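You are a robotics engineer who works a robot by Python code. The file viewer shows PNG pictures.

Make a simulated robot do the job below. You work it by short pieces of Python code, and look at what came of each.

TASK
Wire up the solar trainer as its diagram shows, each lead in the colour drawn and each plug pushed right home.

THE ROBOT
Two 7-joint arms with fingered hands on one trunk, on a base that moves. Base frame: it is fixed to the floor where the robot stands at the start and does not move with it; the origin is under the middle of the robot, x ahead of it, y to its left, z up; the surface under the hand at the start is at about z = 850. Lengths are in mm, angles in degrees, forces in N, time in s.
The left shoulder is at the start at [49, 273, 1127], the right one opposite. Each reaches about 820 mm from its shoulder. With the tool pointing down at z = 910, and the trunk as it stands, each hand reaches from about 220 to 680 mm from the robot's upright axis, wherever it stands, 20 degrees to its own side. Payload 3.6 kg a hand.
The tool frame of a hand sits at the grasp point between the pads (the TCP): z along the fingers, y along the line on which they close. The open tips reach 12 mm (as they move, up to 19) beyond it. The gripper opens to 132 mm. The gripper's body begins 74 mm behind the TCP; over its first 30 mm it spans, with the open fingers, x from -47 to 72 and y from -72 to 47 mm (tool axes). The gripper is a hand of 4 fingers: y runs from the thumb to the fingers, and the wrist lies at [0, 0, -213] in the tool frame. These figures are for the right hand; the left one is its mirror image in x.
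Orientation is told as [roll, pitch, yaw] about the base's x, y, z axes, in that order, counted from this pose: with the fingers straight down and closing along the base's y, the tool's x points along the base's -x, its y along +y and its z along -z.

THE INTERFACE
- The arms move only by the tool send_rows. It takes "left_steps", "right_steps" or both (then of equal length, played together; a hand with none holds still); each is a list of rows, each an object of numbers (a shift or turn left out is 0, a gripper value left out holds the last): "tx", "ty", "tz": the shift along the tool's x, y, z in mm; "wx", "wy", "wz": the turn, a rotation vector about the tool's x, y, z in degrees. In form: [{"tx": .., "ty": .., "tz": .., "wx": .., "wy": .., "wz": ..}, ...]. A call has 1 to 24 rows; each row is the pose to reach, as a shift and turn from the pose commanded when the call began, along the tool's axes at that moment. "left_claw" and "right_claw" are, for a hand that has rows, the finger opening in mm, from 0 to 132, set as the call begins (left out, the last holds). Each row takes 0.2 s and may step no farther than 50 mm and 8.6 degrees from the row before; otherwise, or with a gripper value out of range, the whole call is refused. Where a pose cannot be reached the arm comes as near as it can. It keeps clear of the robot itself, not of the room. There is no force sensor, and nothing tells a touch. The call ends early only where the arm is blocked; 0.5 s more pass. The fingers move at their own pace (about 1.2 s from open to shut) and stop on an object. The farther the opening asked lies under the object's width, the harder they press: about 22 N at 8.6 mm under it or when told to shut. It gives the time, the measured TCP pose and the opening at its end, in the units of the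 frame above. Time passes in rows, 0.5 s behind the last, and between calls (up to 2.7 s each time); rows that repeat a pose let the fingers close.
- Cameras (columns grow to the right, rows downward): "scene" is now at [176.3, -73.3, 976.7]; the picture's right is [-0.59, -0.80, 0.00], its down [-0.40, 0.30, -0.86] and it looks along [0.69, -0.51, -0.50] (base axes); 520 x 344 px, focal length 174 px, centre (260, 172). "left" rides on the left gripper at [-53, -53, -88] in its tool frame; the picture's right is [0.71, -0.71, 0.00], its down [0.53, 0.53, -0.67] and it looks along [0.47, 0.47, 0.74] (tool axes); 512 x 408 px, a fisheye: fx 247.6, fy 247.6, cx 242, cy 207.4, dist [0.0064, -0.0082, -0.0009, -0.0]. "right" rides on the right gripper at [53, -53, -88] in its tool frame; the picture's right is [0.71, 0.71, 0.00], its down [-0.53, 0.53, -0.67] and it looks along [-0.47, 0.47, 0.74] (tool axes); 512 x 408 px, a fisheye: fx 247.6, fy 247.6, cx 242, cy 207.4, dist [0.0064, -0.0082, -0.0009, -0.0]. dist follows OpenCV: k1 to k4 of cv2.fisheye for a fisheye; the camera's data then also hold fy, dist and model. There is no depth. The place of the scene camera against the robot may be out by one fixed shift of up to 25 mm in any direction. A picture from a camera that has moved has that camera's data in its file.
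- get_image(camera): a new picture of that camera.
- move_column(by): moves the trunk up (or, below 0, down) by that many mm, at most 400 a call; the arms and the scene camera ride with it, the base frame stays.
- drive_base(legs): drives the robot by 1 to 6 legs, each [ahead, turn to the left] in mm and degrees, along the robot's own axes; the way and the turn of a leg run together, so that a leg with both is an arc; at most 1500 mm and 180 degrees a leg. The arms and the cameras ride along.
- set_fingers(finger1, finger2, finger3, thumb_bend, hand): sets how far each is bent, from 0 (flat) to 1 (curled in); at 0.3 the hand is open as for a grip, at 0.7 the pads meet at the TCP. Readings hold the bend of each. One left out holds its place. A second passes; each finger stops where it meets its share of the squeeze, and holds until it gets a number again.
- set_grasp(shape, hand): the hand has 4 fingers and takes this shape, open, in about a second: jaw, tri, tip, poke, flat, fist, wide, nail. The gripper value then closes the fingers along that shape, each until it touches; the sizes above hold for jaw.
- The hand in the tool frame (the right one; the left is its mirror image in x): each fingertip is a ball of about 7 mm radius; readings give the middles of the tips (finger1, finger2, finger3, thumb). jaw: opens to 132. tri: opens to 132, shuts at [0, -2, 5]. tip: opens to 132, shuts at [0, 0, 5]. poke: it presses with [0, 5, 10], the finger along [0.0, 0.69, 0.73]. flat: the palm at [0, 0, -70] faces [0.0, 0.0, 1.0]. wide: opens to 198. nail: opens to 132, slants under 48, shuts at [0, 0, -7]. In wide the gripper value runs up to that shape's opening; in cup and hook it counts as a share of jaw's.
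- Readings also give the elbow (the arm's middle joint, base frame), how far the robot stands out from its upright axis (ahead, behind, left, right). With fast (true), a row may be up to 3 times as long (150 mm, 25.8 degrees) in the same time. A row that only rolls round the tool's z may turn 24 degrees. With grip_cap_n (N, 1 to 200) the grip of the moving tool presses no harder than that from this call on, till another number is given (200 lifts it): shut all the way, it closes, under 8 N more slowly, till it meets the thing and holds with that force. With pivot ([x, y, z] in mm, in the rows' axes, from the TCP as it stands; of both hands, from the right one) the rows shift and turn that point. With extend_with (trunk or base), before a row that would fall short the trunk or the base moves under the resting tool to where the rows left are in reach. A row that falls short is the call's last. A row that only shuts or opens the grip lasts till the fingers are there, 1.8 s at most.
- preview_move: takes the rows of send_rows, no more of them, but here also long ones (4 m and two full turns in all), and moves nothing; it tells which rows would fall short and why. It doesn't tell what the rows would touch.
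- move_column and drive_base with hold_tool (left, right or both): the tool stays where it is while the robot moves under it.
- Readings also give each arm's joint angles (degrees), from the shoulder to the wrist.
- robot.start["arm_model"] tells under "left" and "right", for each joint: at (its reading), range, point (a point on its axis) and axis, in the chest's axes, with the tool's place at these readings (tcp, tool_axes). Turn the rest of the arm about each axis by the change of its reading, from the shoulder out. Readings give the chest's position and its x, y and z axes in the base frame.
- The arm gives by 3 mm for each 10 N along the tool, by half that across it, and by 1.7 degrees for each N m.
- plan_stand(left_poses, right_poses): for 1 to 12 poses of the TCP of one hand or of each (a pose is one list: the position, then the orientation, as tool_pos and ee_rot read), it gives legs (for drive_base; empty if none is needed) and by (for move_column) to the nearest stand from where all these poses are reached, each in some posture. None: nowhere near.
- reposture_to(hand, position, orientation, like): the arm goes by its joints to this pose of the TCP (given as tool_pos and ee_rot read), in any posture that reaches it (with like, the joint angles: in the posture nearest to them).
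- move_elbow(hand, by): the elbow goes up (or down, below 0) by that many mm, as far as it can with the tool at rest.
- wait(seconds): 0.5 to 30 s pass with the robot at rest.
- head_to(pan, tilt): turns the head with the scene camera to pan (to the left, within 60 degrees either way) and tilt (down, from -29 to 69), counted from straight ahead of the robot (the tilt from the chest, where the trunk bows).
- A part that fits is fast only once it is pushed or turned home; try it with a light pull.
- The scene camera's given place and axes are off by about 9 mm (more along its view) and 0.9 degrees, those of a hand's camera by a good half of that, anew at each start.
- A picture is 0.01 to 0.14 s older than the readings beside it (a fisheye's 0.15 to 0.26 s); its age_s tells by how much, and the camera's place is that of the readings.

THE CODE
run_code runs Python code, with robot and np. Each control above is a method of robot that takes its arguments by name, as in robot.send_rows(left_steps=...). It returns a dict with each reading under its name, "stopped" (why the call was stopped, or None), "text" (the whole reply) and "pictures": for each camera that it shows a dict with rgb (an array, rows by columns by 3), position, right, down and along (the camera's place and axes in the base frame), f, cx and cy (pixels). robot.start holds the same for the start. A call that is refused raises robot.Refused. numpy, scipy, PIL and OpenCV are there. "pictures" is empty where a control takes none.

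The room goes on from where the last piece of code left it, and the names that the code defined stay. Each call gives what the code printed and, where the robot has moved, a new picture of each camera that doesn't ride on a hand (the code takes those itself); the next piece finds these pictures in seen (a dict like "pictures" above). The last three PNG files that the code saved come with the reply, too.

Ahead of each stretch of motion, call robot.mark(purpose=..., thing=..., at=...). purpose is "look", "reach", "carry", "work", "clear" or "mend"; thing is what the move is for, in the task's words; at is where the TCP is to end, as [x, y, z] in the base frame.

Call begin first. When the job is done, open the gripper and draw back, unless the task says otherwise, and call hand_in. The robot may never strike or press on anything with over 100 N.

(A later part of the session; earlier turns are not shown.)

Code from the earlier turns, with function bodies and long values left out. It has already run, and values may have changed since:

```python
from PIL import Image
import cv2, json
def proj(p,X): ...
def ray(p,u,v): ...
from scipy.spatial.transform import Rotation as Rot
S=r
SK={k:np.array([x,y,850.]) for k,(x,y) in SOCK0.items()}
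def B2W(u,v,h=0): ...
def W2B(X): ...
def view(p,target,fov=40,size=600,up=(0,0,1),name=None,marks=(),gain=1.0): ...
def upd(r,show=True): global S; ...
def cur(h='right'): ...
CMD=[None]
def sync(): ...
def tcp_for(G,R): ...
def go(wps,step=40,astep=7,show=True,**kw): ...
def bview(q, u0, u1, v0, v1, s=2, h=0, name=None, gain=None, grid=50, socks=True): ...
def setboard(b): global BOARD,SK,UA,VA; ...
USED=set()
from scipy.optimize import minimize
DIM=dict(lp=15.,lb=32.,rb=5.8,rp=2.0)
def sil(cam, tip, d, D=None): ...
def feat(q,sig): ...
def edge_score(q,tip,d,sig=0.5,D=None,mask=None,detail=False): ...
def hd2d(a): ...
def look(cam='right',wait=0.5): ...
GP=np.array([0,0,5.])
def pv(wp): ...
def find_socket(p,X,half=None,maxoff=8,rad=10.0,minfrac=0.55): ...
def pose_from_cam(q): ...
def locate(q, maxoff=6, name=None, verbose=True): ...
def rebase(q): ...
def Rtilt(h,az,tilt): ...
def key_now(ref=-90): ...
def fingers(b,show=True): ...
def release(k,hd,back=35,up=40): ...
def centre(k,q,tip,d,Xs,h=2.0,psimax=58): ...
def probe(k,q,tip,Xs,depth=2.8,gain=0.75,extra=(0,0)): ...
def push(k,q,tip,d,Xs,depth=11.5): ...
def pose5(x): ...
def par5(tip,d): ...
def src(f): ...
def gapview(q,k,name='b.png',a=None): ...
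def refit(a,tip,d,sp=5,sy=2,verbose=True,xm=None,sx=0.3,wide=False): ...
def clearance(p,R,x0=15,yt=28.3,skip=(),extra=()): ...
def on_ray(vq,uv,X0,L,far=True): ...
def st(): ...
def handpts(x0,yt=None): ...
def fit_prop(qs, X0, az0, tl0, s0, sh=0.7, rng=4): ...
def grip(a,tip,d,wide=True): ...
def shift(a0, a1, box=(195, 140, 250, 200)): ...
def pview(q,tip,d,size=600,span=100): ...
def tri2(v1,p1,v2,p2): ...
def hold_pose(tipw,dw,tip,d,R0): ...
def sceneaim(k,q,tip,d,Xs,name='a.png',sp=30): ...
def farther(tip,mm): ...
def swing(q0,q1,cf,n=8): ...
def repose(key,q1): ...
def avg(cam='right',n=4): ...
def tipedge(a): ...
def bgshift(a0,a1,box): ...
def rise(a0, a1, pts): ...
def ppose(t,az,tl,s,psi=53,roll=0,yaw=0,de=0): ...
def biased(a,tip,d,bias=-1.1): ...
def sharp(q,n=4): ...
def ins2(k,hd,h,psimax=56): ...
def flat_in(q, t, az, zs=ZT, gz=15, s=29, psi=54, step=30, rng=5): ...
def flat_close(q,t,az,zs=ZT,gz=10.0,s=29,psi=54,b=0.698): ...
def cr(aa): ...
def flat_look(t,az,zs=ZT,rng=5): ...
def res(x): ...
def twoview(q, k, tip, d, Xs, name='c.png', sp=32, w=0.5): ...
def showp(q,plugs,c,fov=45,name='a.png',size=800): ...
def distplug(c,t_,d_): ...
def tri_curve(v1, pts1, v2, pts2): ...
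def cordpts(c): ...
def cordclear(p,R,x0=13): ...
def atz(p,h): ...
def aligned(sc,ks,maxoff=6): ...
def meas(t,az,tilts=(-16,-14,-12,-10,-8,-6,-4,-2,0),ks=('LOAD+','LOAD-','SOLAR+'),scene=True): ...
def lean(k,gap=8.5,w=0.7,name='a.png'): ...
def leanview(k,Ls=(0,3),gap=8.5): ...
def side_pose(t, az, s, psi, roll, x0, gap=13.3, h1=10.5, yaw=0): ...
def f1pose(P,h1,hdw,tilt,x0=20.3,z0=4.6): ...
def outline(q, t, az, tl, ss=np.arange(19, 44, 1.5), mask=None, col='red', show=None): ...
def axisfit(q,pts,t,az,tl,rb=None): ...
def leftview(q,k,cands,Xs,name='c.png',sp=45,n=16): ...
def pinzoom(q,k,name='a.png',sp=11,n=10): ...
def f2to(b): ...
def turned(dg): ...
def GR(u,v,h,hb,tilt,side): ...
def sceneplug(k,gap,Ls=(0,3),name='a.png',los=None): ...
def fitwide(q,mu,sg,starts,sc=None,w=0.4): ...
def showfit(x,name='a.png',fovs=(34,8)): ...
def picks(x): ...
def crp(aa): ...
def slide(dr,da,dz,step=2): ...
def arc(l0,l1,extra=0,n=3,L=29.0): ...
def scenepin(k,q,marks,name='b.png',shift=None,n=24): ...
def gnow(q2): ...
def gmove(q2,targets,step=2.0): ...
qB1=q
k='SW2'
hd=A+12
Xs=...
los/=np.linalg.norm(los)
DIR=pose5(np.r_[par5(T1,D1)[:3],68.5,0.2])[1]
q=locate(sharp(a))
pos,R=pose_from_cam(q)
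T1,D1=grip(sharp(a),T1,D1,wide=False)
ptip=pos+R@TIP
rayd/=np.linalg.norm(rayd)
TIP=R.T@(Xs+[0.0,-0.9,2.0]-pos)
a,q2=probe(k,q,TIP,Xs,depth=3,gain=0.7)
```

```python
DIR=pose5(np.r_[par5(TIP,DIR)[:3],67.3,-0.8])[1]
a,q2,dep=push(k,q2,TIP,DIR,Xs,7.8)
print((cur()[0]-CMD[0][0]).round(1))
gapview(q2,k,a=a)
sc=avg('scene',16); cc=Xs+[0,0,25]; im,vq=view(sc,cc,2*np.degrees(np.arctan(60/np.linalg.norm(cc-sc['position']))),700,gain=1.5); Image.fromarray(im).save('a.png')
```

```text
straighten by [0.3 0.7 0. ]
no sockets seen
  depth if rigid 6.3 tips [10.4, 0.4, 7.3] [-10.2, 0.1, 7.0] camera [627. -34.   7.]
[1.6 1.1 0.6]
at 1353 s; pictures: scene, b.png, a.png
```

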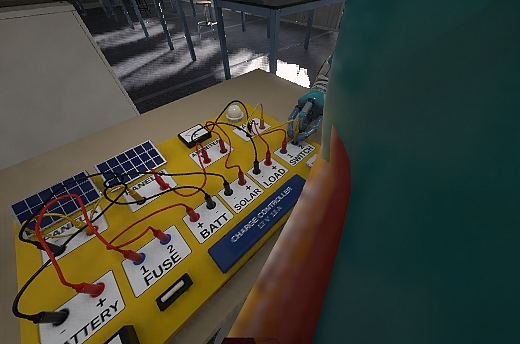

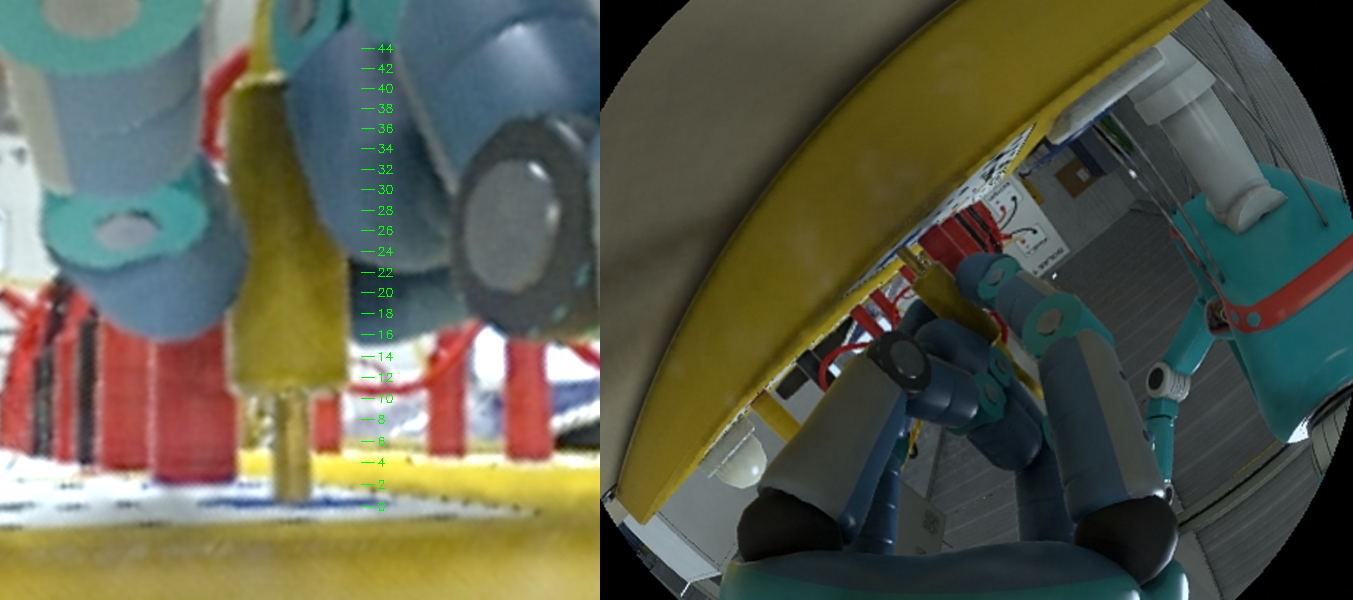

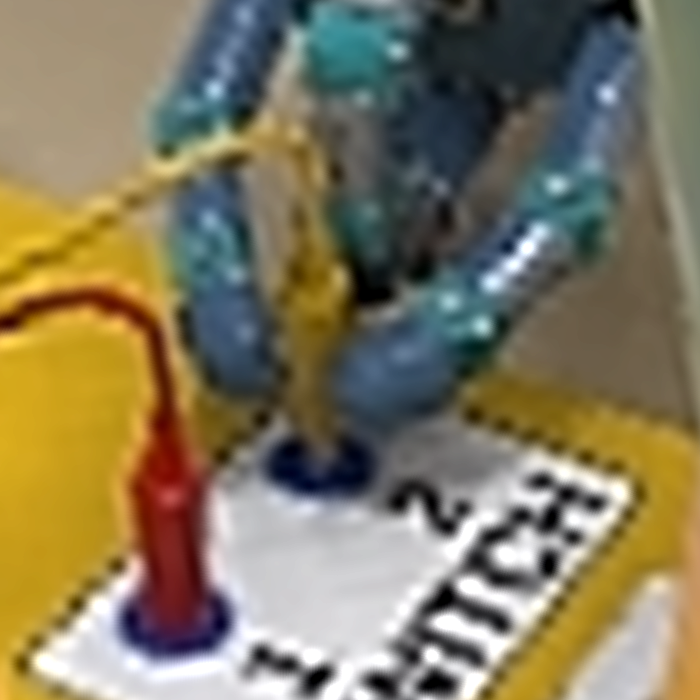

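```python
Rp=Rtilt('right',hd,-48); ld=hd2d(hd+180); rebase(q2)
Gn=Xs+[0,0,49.6]+1.2*ld
robot.mark(purpose="work",thing="yellow plug in SWITCH 2",at=list(tcp_for(Gn,Rp).round()))
r=upd(robot.set_fingers(finger1=0.64,finger2=0.95,finger3=0.64,hand='right'),False)
go([(tcp_for(Gn,Rp),Rp)],step=14)
a=look(); q=locate(a); pos,R=pose_from_cam(q); print((pos-CMD[0][0]).round(1), 'G-Xs',(pos+R@GP-Xs).round(1))
gapview(q,k,a=a)
sc=avg('scene',16); sc={k_:v for k_,v in sc.items() if not isinstance(k_,tuple)}; sc['position']=sc['position']+[-4.5,-2.3,0]
cc=Xs+[0,0,25]; im,vq=view(sc,cc,2*np.degrees(np.arctan(35/np.linalg.norm(cc-sc['position']))),700,gain=1.5); im2=im.copy()
for u,v in proj(vq,sil(sc['position'],Xs+[0,0,-4.5],np.array([0,0,-1.]))[0]): cv2.circle(im2,(int(round(u)),int(round(v))),2,(0,255,255),-1)
Image.fromarray(np.hstack([im,im2])).save('a.png')
```

```text
t 1355.8 stop None pos [164.0, -485.6, 902.8] [47.8, -0.2, -2.2] q [31.2, 91.2, -97.1, 94.4, -7.5, 45.8, 30.5] elb [43.0, -638.5, 1312.8] chest [-58.2, -52.5, 1319.2] [-57.6, -54.3, 1.4]
  meas-cmd [-0.5 -0.3 -0.6] [-0.2 -0.2  0.4]
located by 1 sockets: shift [0.  0.2 0.3] rot [-0.01  0.01  0.  ] rms 0.01
[-0.6 -1.4 -0.5] G-Xs [-0.6 -0.2 49.1]
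at 1356 s; pictures: scene, b.png, a.png
```

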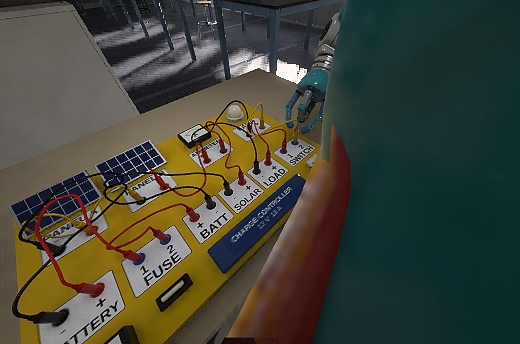

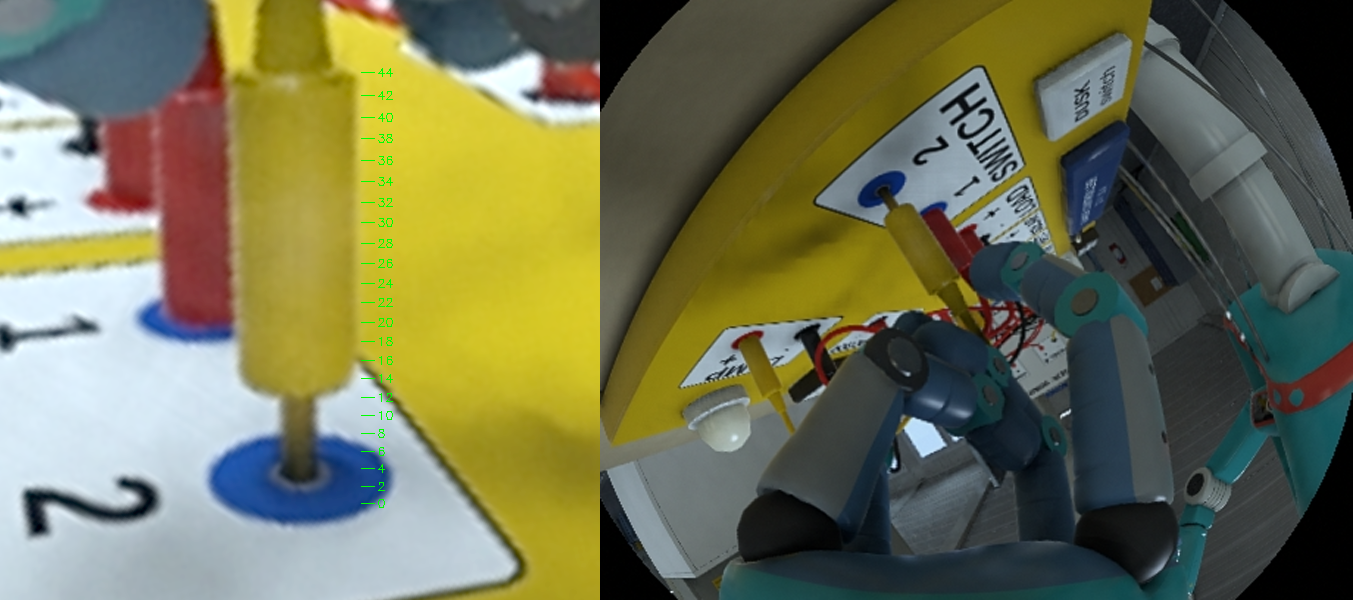

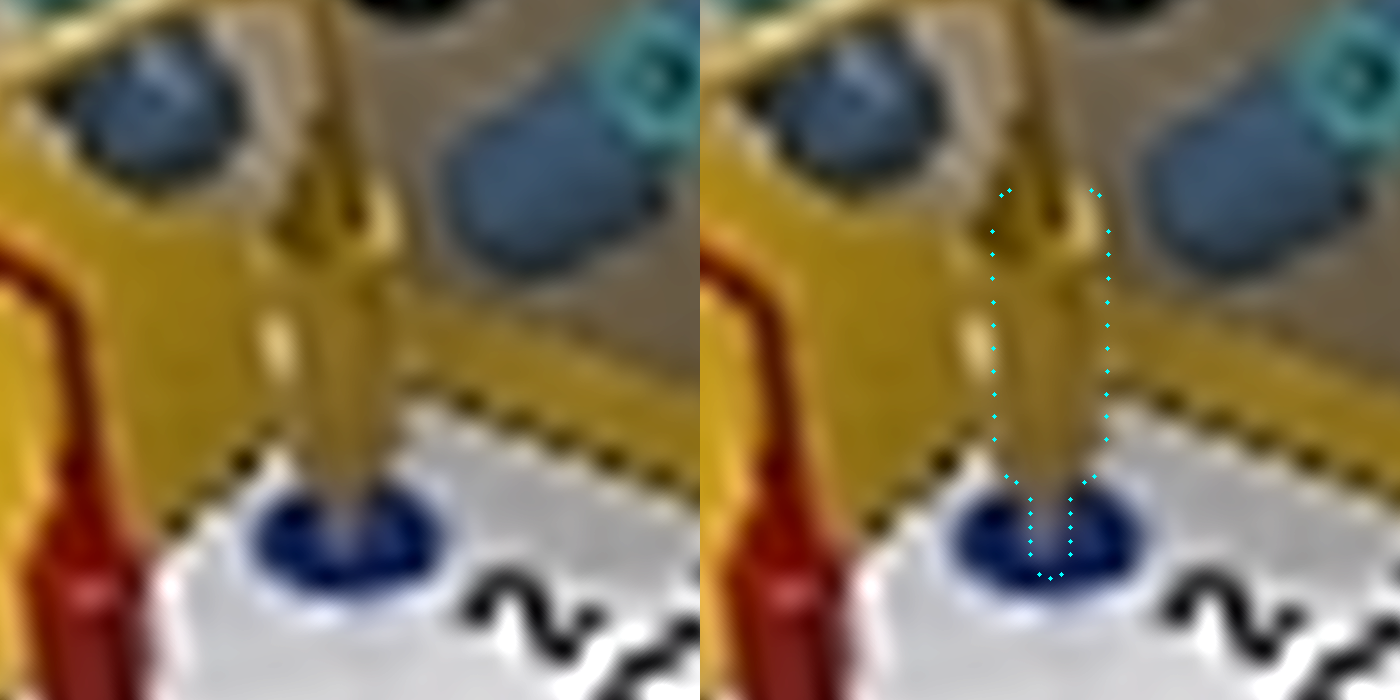

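```python
rebase(q)
go([(tcp_for(Xs+[0.8,3.0,50.3],Rp),Rp)],step=8,show=False)
fingers(0.73)
go([(tcp_for(Xs+0.8*ld+[0,0,48.0],Rp),Rp),(tcp_for(Xs+1.4*ld+[0,0,39.0],Rp),Rp)],step=4)
a=look(); q=locate(a); print((pose_from_cam(q)[0]-CMD[0][0]).round(1), S['right_fingertips'])
gapview(q,k,a=a)
```

```text
tips [7.0, -0.1, 4.0] [-7.0, -0.4, 3.5]
t 1359.8 stop None pos [165.6, -483.7, 896.6] [48.4, 0.0, -2.7] q [30.4, 89.7, -96.7, 92.5, -6.6, 46.6, 30.0] elb [47.2, -640.4, 1306.1] chest [-58.9, -51.9, 1318.4] [-57.6, -54.3, 1.4]
  meas-cmd [1.  1.4 3.8] [ 0.4 -0.  -0.1]
located by 1 sockets: shift [-0.4 -0.2 -0.7] rot [ 0.03 -0.01  0.  ] rms 0.01
[1.2 0.5 2. ] [[3.9, 0.3, 2.8], [0.4, -7.8, -18.1], [-6.0, 0.0, 4.6], [0.1, 22.3, -36.6]]
at 1360 s; pictures: scene, b.png
```

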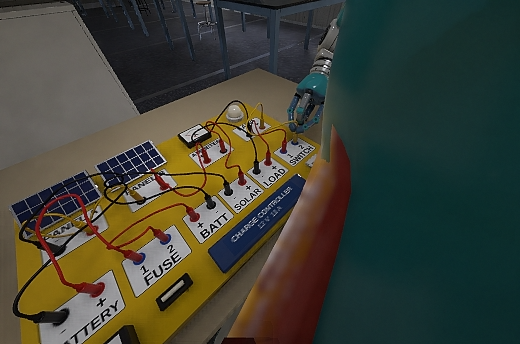

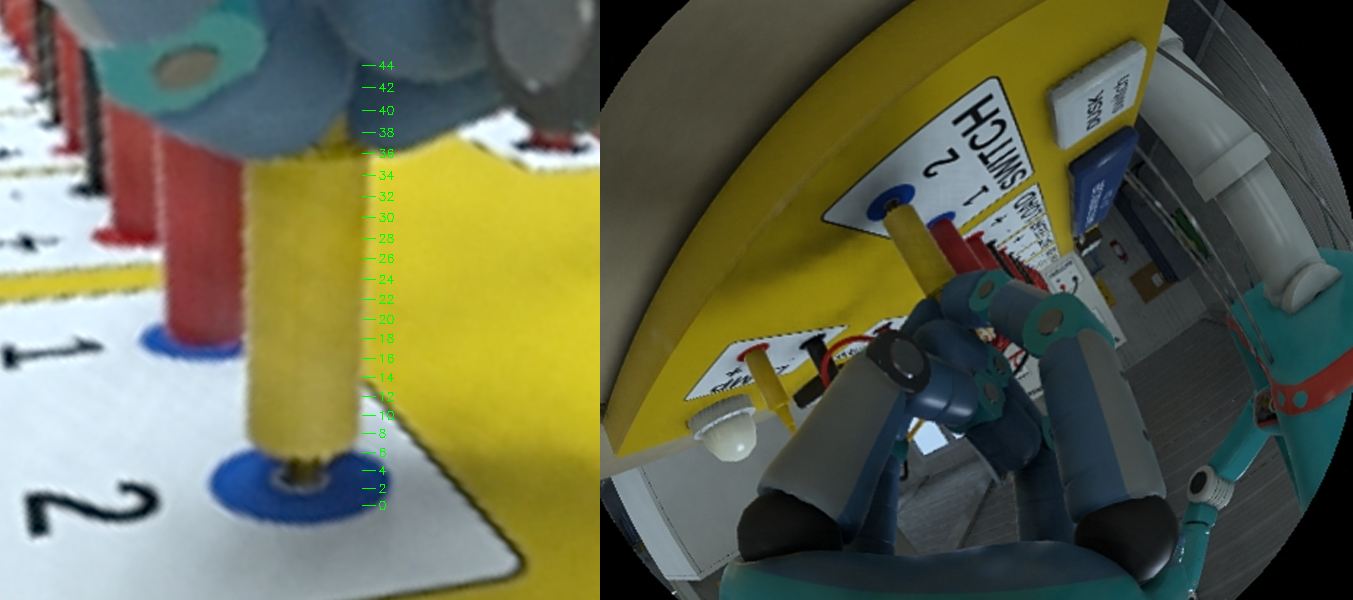

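```python
go([(tcp_for(Xs+2.4*ld+[-0.4,0,31.2],Rp),Rp)],step=4)
a=look(); q=locate(a); print((pose_from_cam(q)[0]-CMD[0][0]).round(1), S['right_fingertips'])
gapview(q,k,a=a)
```

```text
t 1361.4 stop None pos [166.1, -484.4, 891.8] [48.6, -0.1, -2.7] q [29.9, 88.6, -96.5, 91.4, -6.3, 46.7, 29.5] elb [46.8, -639.9, 1300.1] chest [-59.2, -51.6, 1318.5] [-57.6, -54.3, 1.4]
  meas-cmd [ 1.9 -0.3  6.8] [ 0.6 -0.1 -0.1]
located by 1 sockets: shift [-0.4 -0.7 -1.9] rot [ 0.05 -0.03 -0.  ] rms 0.03
[1.6 0.2 5.5] [[2.3, -0.2, 2.3], [-0.5, -6.0, -20.6], [-6.0, 0.0, 4.6], [-0.3, 22.7, -37.9]]
at 1362 s; pictures: scene, b.png
```

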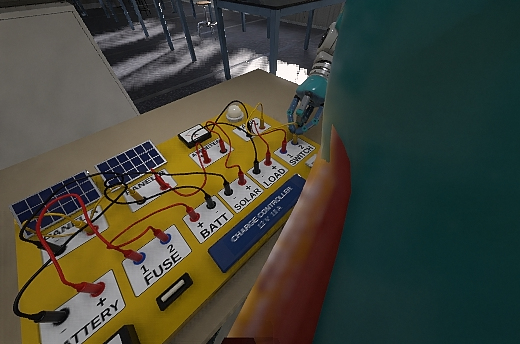

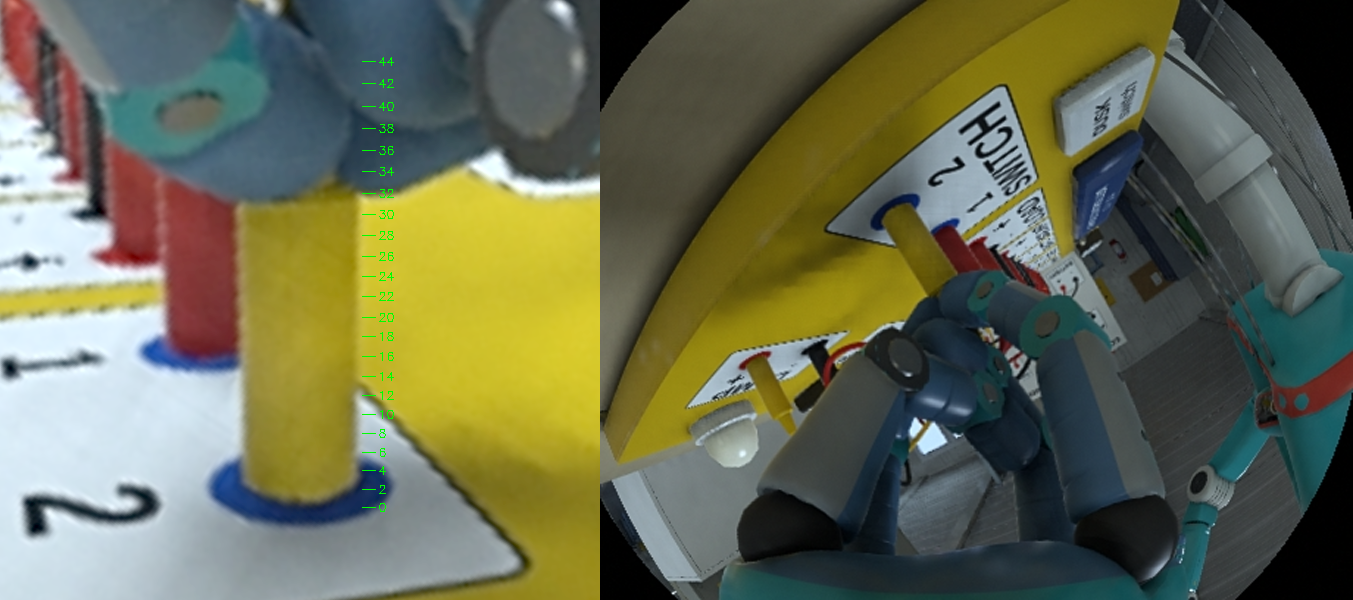

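```python
q=release(k,hd,back=60,up=50)
print(key_now(), len(USED))
qF=sharp(q,8)
Image.fromarray(cv2.resize(qF['rgb'],(1280,1020),interpolation=cv2.INTER_CUBIC)).save('a.png')
sc=avg('scene',16); Image.fromarray(cv2.resize(sc['rgb'][60:344,0:340],None,fx=4,fy=4,interpolation=cv2.INTER_CUBIC)).save('b.png')
```

```text
no sockets seen
[np.float64(574.0341480440502), np.float64(11.302702638738916), np.float64(80.282652396466), np.float64(-92.58631188704817), np.float64(93.19150451369745)] 20
at 1366 s; pictures: scene, a.png, b.png
```

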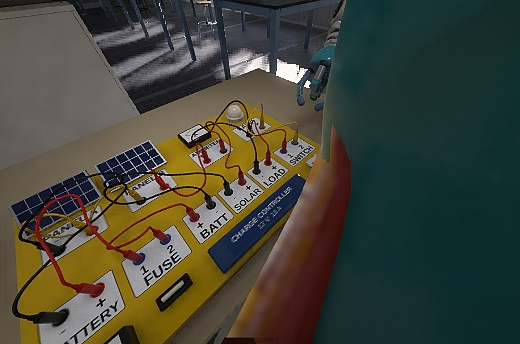

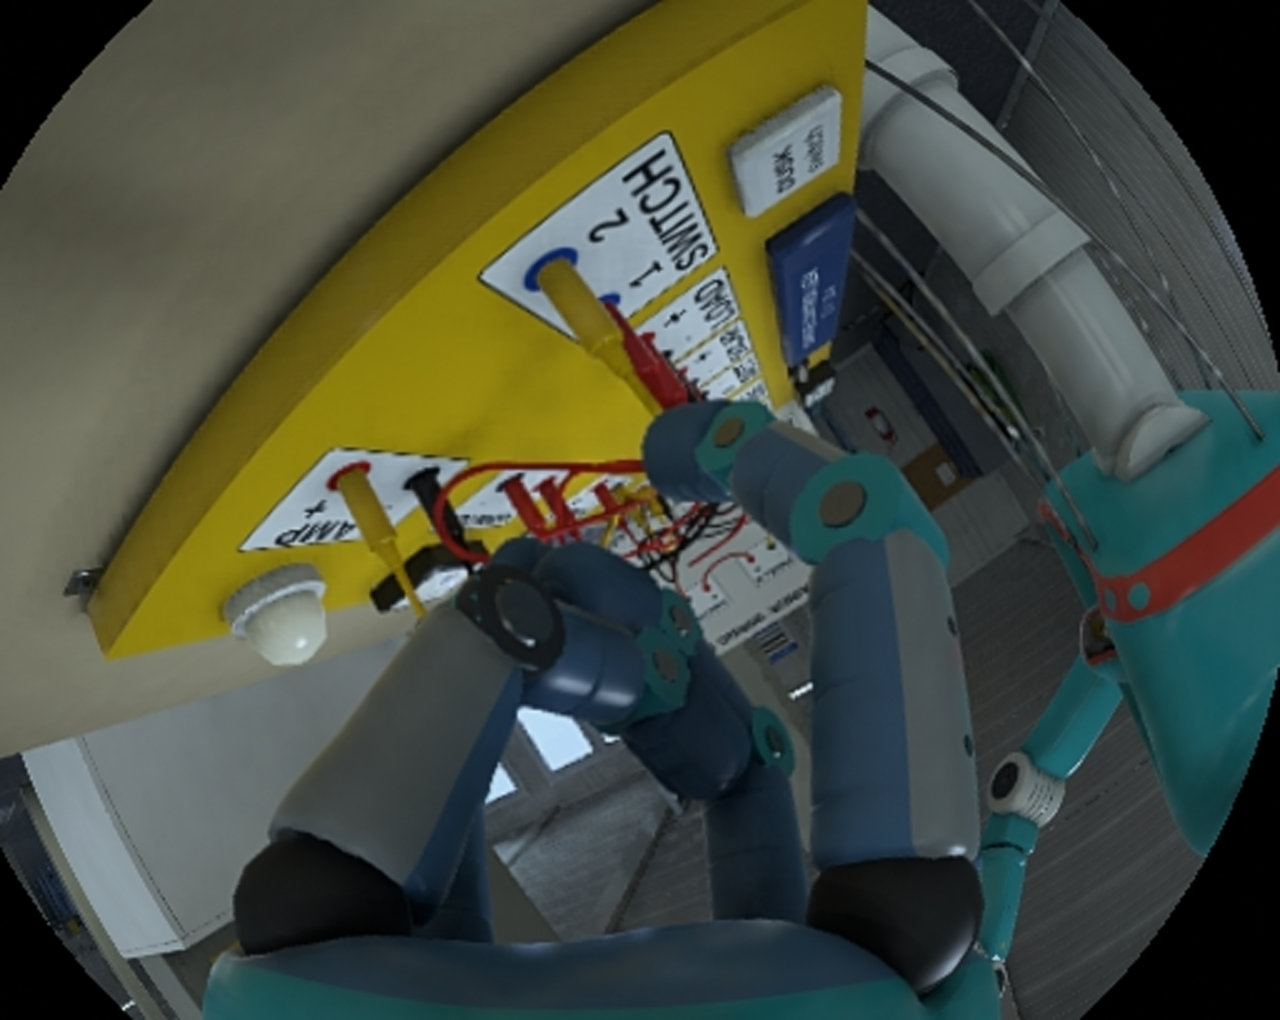

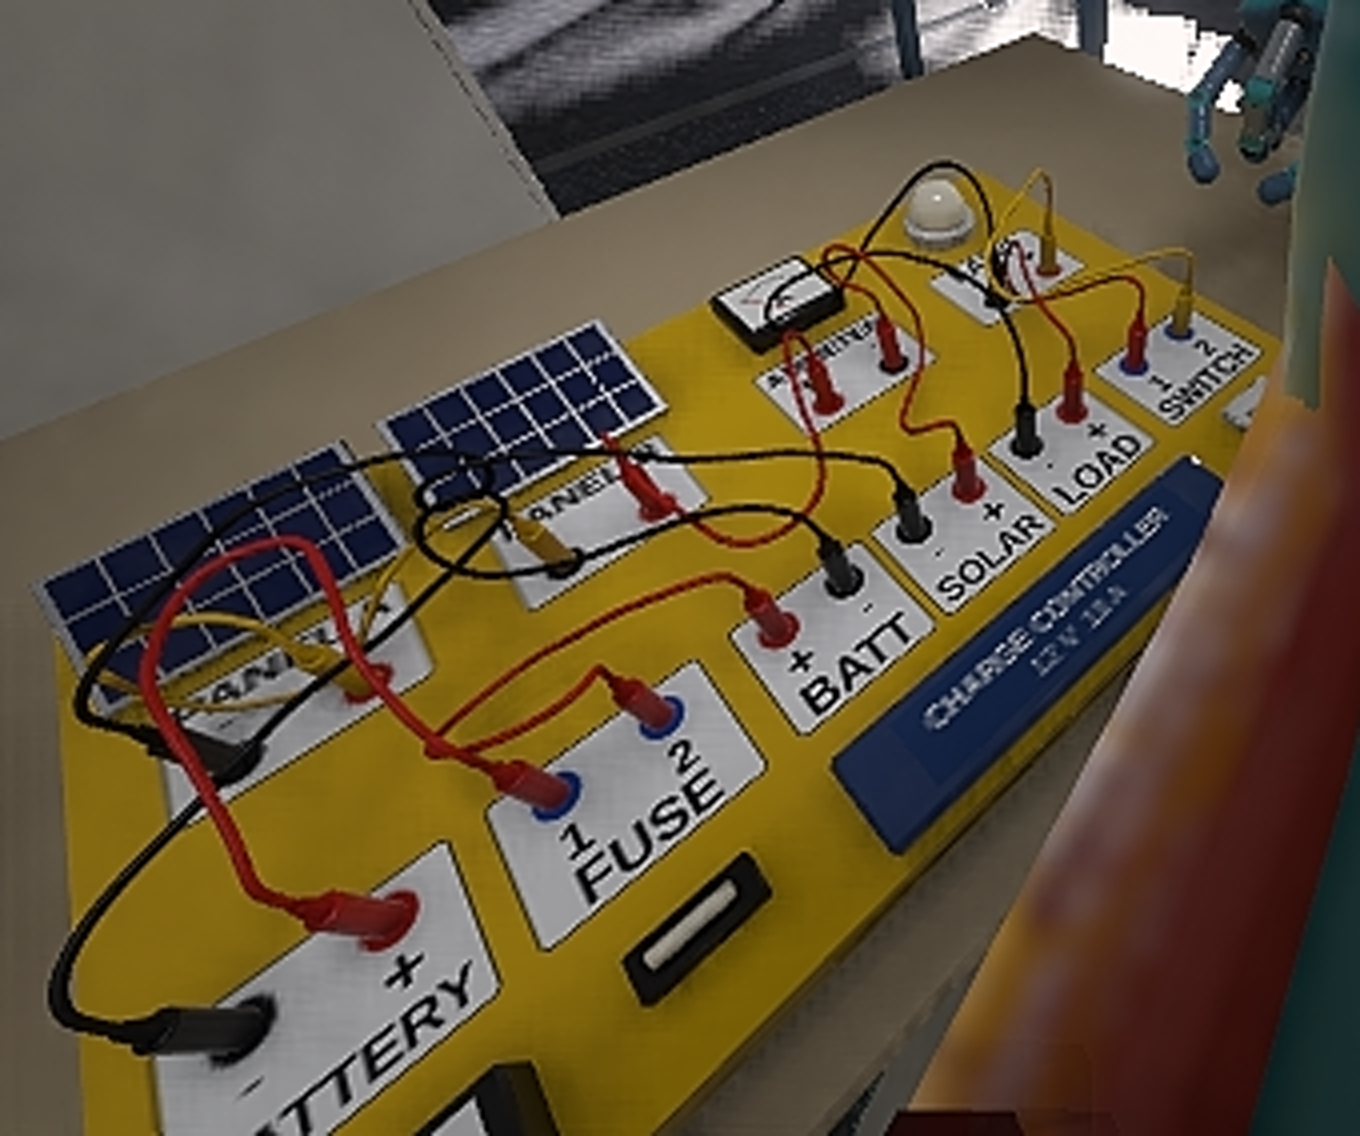

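```python
sc=avg('scene',32); sc={k_:v for k_,v in sc.items() if not isinstance(k_,tuple)}
# align the scene camera on all plugs (home pose), then fit each plug's height
dn=np.array([0,0,-1.])
def shifted(x):
    o=dict(sc); Rm=Rot.from_rotvec(np.radians(x[3:6])).as_matrix(); o['position']=sc['position']+x[:3]
    for n_ in ('right','down','along'): o[n_]=Rm@sc[n_]
    return o
feat(sc,1.0); feat(sc,0.4)
def cost(x,sig): 
    o=shifted(x); return -sum(edge_score(o,SK[kk]+[0,0,-DIM['lp']],dn,sig) for kk in SK)+0.02*np.sum(x[:3]**2)+2*np.sum(x[3:]**2)
x=np.array([-3,-2,0,0,0,0.])
for sig in (1.0,0.4):
    r=minimize(cost,x,args=(sig,),method='Nelder-Mead',options=dict(initial_simplex=x+np.vstack([0*x,np.diag([2,2,2,.3,.3,.3])]),maxfev=900)); x=r.x
print(x.round(2)); so=shifted(x); tiles=[]
for kk in SK:
    cc=SK[kk]+[0,0,16]; im,vq=view(so,cc,2*np.degrees(np.arctan(28/np.linalg.norm(cc-so['position']))),340,gain=1.5)
    for u,v in proj(vq,sil(so['position'],SK[kk]+[0,0,-DIM['lp']],dn)[0]): cv2.circle(im,(int(round(u)),int(round(v))),1,(0,255,255),-1)
    cv2.putText(im,kk,(4,18),0,0.6,(0,255,0),2); tiles.append(im)
Image.fromarray(np.vstack([np.hstack(tiles[i:i+5]) for i in range(0,20,5)])).save('a.png')
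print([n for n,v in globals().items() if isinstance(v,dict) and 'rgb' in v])
import os; print(os.listdir('.'))
```

```text
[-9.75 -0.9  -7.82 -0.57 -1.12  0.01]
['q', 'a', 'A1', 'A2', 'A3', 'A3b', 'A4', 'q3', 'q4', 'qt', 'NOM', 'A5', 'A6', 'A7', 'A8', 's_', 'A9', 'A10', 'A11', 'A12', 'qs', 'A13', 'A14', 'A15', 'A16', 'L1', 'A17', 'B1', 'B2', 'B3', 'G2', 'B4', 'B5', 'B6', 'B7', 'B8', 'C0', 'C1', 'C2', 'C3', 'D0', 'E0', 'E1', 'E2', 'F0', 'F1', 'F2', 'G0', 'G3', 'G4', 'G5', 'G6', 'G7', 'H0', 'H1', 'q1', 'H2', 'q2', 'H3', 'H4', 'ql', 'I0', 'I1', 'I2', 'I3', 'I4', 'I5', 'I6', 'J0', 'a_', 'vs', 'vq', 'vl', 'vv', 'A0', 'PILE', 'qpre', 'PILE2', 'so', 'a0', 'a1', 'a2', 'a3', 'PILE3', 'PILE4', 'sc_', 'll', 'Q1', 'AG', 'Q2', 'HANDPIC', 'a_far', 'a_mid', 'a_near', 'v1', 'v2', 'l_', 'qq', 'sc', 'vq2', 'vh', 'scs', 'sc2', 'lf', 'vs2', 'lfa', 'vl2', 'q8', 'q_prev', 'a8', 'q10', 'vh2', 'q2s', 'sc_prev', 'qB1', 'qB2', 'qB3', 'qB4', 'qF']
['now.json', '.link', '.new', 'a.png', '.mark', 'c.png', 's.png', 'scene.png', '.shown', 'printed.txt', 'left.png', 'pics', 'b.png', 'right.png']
at 1366 s; pictures: a.png
```

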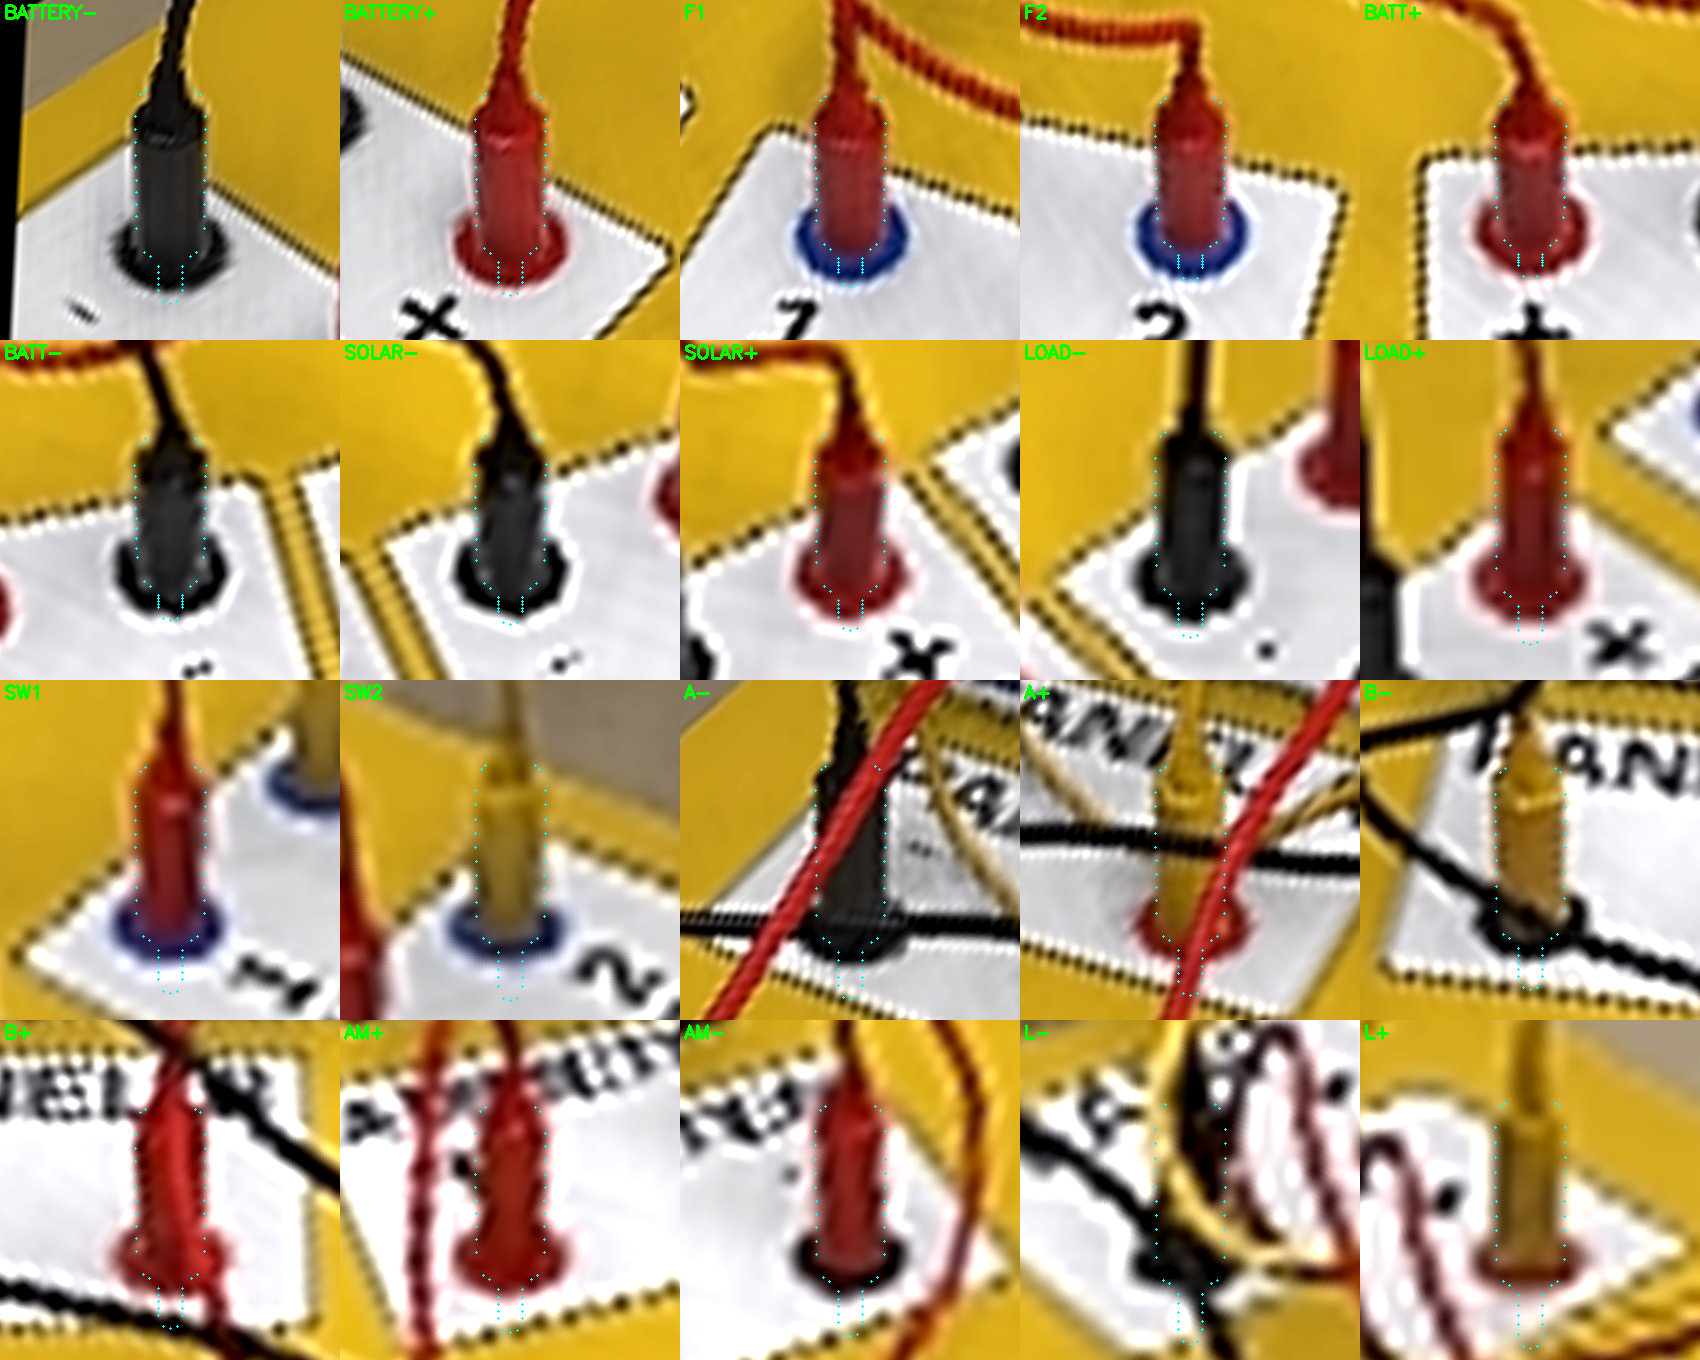

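```python
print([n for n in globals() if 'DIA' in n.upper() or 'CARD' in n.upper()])
names=[n for n,v in globals().items() if isinstance(v,dict) and 'rgb' in v and v['rgb'].shape[:2] in ((408,512),(344,520))]
# where is the card? along -u from the board
for n in ('qB1','qF'): print(n, W2B(globals()[n]['position']).round())
P1=ray(qB1,740/2.5,590/2.5); print(P1@UA,P1@VA,P1[2])
tiles=[]
lf_now=avg('left',8)
for n,v in [('left now',lf_now)]+[(n,globals()[n]) for n in ('A1','A2','A3','A4','L1','B1','C0','D0','E0','F0','G0')]:
    im=cv2.resize(v['rgb'],(420,330)); im=np.clip(im*1.4,0,255).astype(np.uint8); cv2.putText(im,n,(4,18),0,0.6,(0,255,0),2); tiles.append(im)
Image.fromarray(np.vstack([np.hstack(tiles[i:i+4]) for i in range(0,12,4)])).save('a.png')
```

```text
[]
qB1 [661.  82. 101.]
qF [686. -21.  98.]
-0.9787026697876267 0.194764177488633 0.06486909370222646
at 1366 s; pictures: a.png
```

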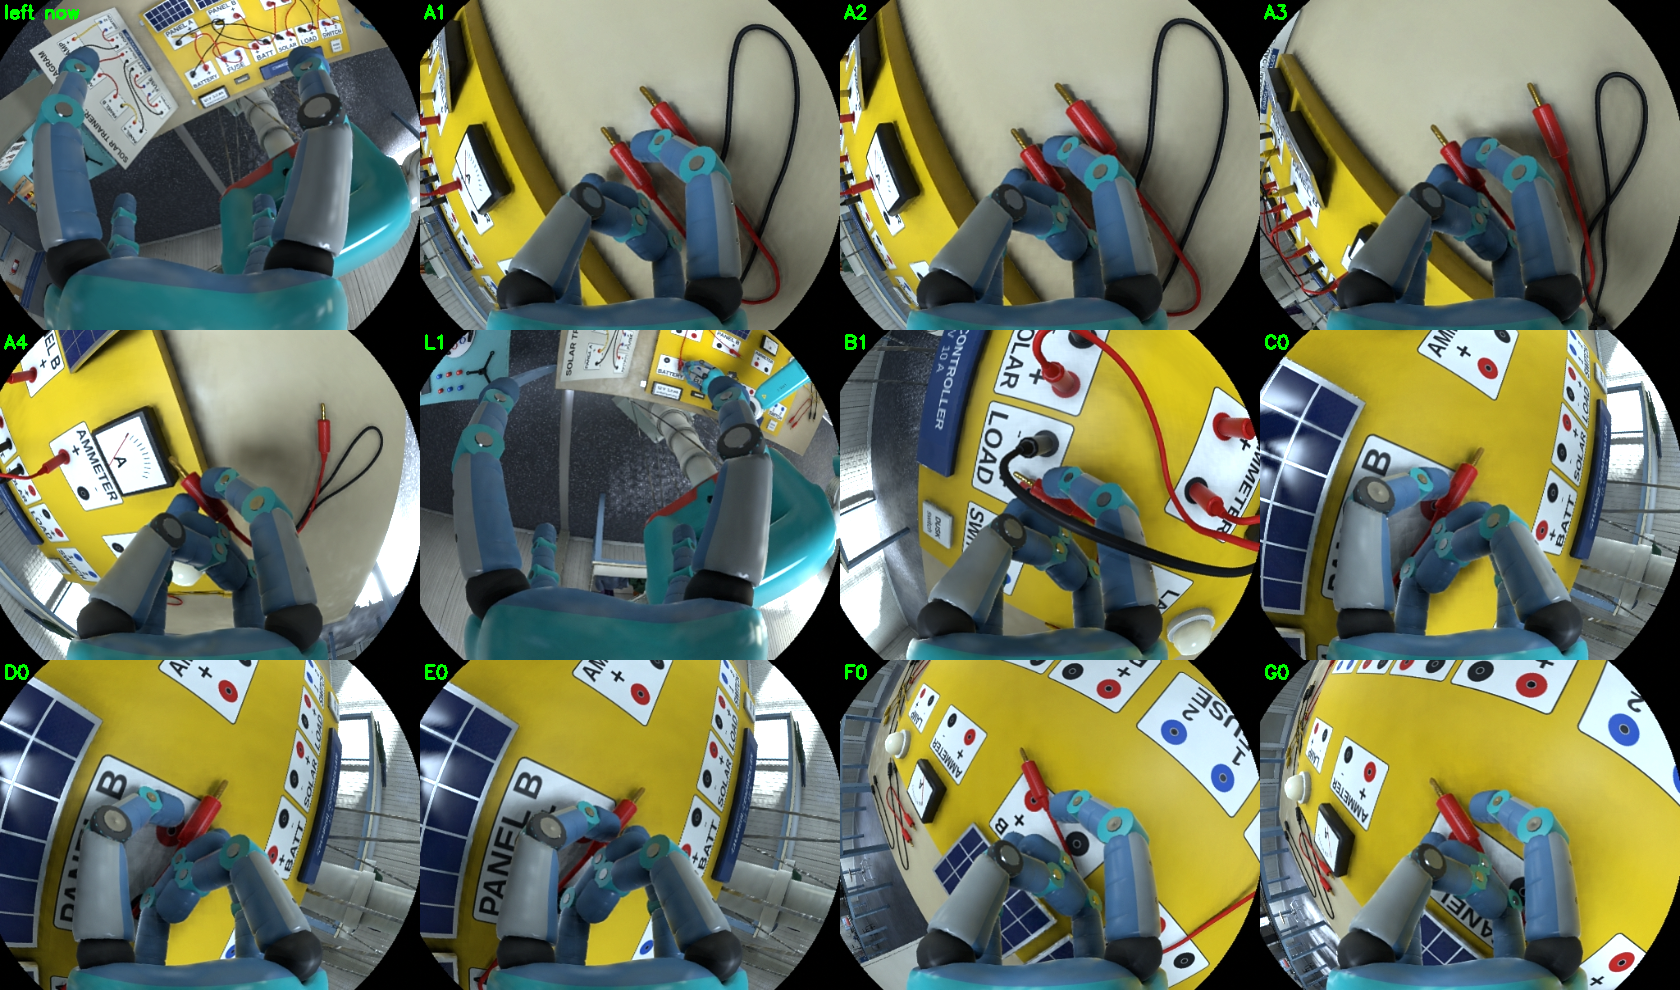

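```python
lf_now=avg('left',24)
rc=ray(lf_now,128,108); tg=lf_now['position']+400*rc
im,vq=view(lf_now,tg,48,1100,up=tuple(-UA+[0,0,0.6]),gain=1.3); Image.fromarray(im).save('a.png')
bview(lf_now,-60,580,-140,270,s=2.2,h=0,name='b.png',grid=0,socks=False)
im,vq=view(so,B2W(341,204,20),12,600,gain=1.3); Image.fromarray(im).save('c.png')
```

```text
at 1366 s; pictures: a.png, b.png, c.png
```

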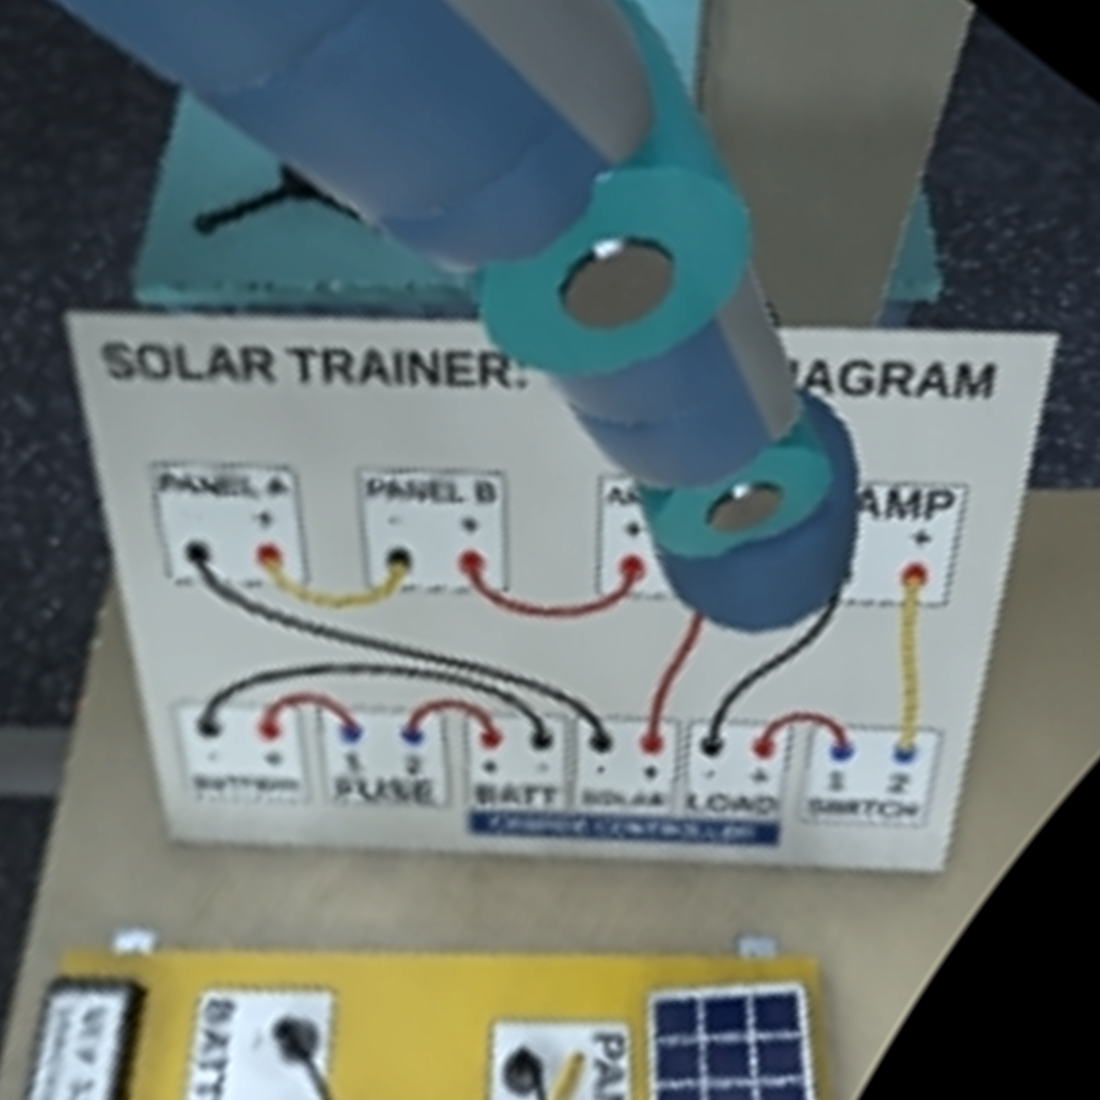

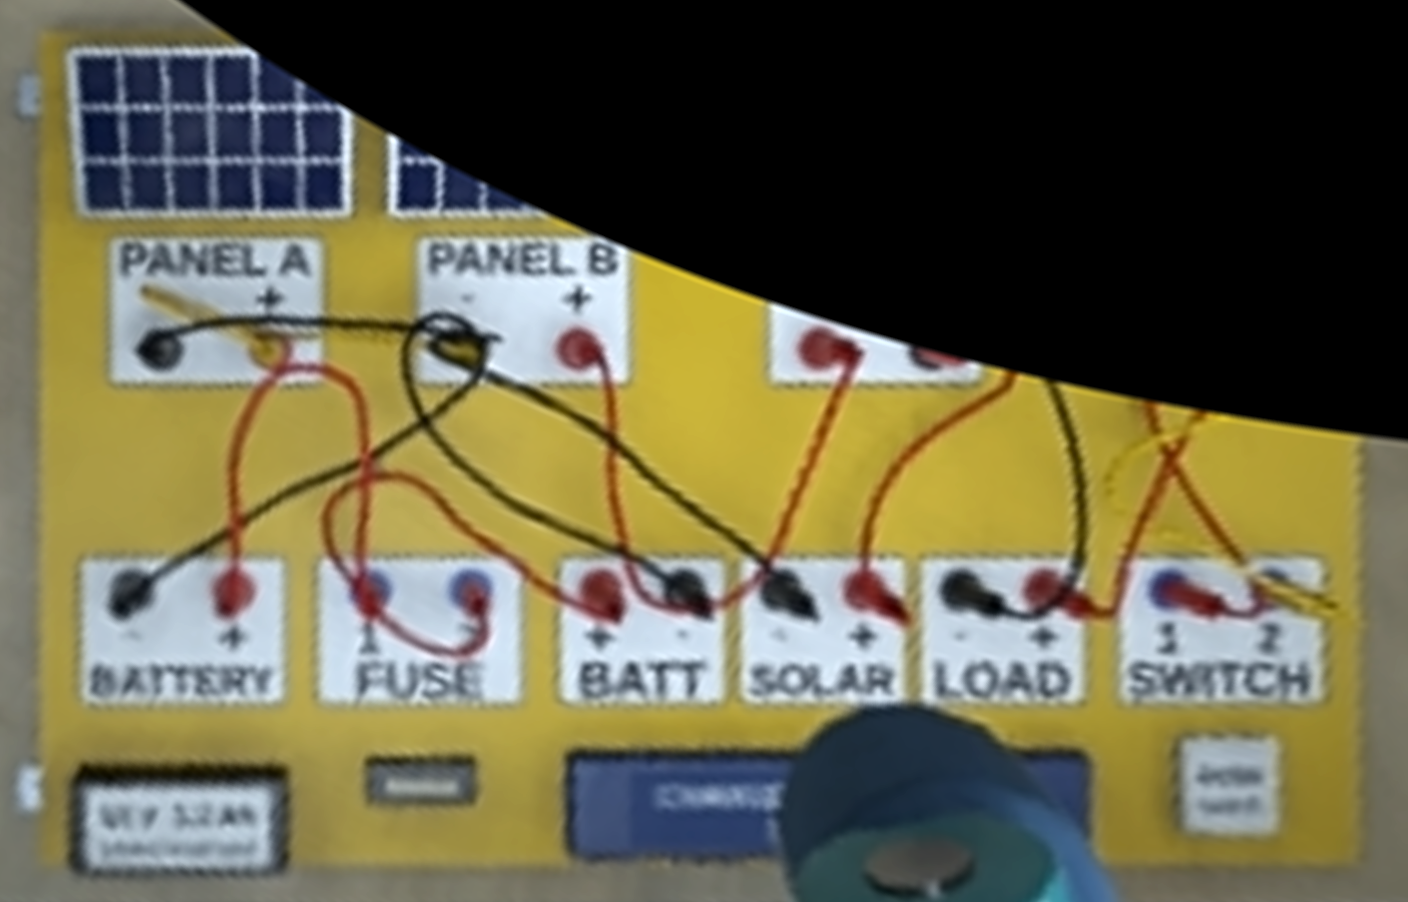

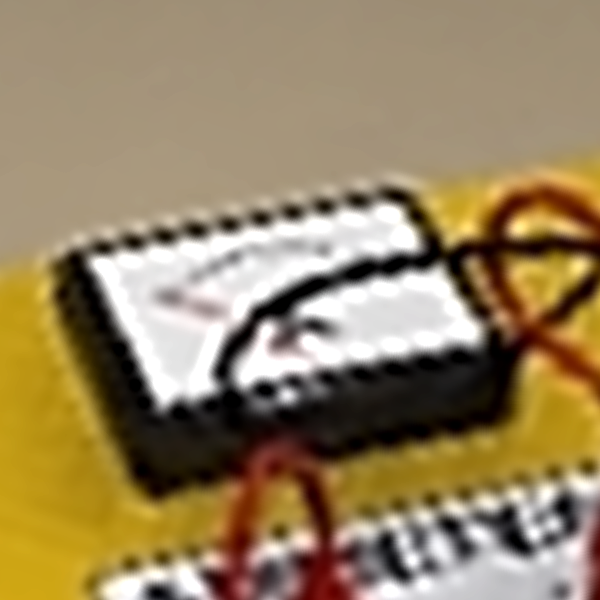

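```python
sync(); p_,R_=CMD[0]; pe=p_+45*UA+[0,0,110]
robot.mark(purpose="clear",thing="solar trainer",at=list(pe.round()))
if pv([(pe,R_)]):
    upd(robot.set_fingers(finger1=0.4,finger2=0.4,finger3=0.4,hand='right'),False)
    go([(pe,R_)],step=25,right_claw=110)
    print(S['right_fingertips'],S['right_bend'])
a=look(); qF=sharp(a,8)
Image.fromarray(cv2.resize(qF['rgb'],(1280,1020),interpolation=cv2.INTER_CUBIC)).save('a.png')
sc=avg('scene',16); Image.fromarray(cv2.resize(sc['rgb'][40:344,0:340],None,fx=4,fy=4,interpolation=cv2.INTER_CUBIC)).save('b.png')
```

```text
preview 5 rows: every row is in reach
t 1368.7 stop None pos [150.8, -586.8, 1045.7] [48.1, 0.0, -2.7] q [33.3, 111.2, -92.0, 90.8, -10.5, 70.5, 34.9] elb [-9.9, -633.4, 1413.0] chest [-58.5, -52.4, 1319.3] [-57.6, -54.3, 1.4]
  meas-cmd [0.8 1.1 0.5] [-0.1 -0.1  0. ]
[[62.3, 0.1, 4.7], [0.1, 61.4, 5.0], [-61.1, -1.0, 5.5], [0.2, -61.1, 4.9]] [0.36, 0.37, 0.37, 0.37]
at 1369 s; pictures: scene, a.png, b.png
```

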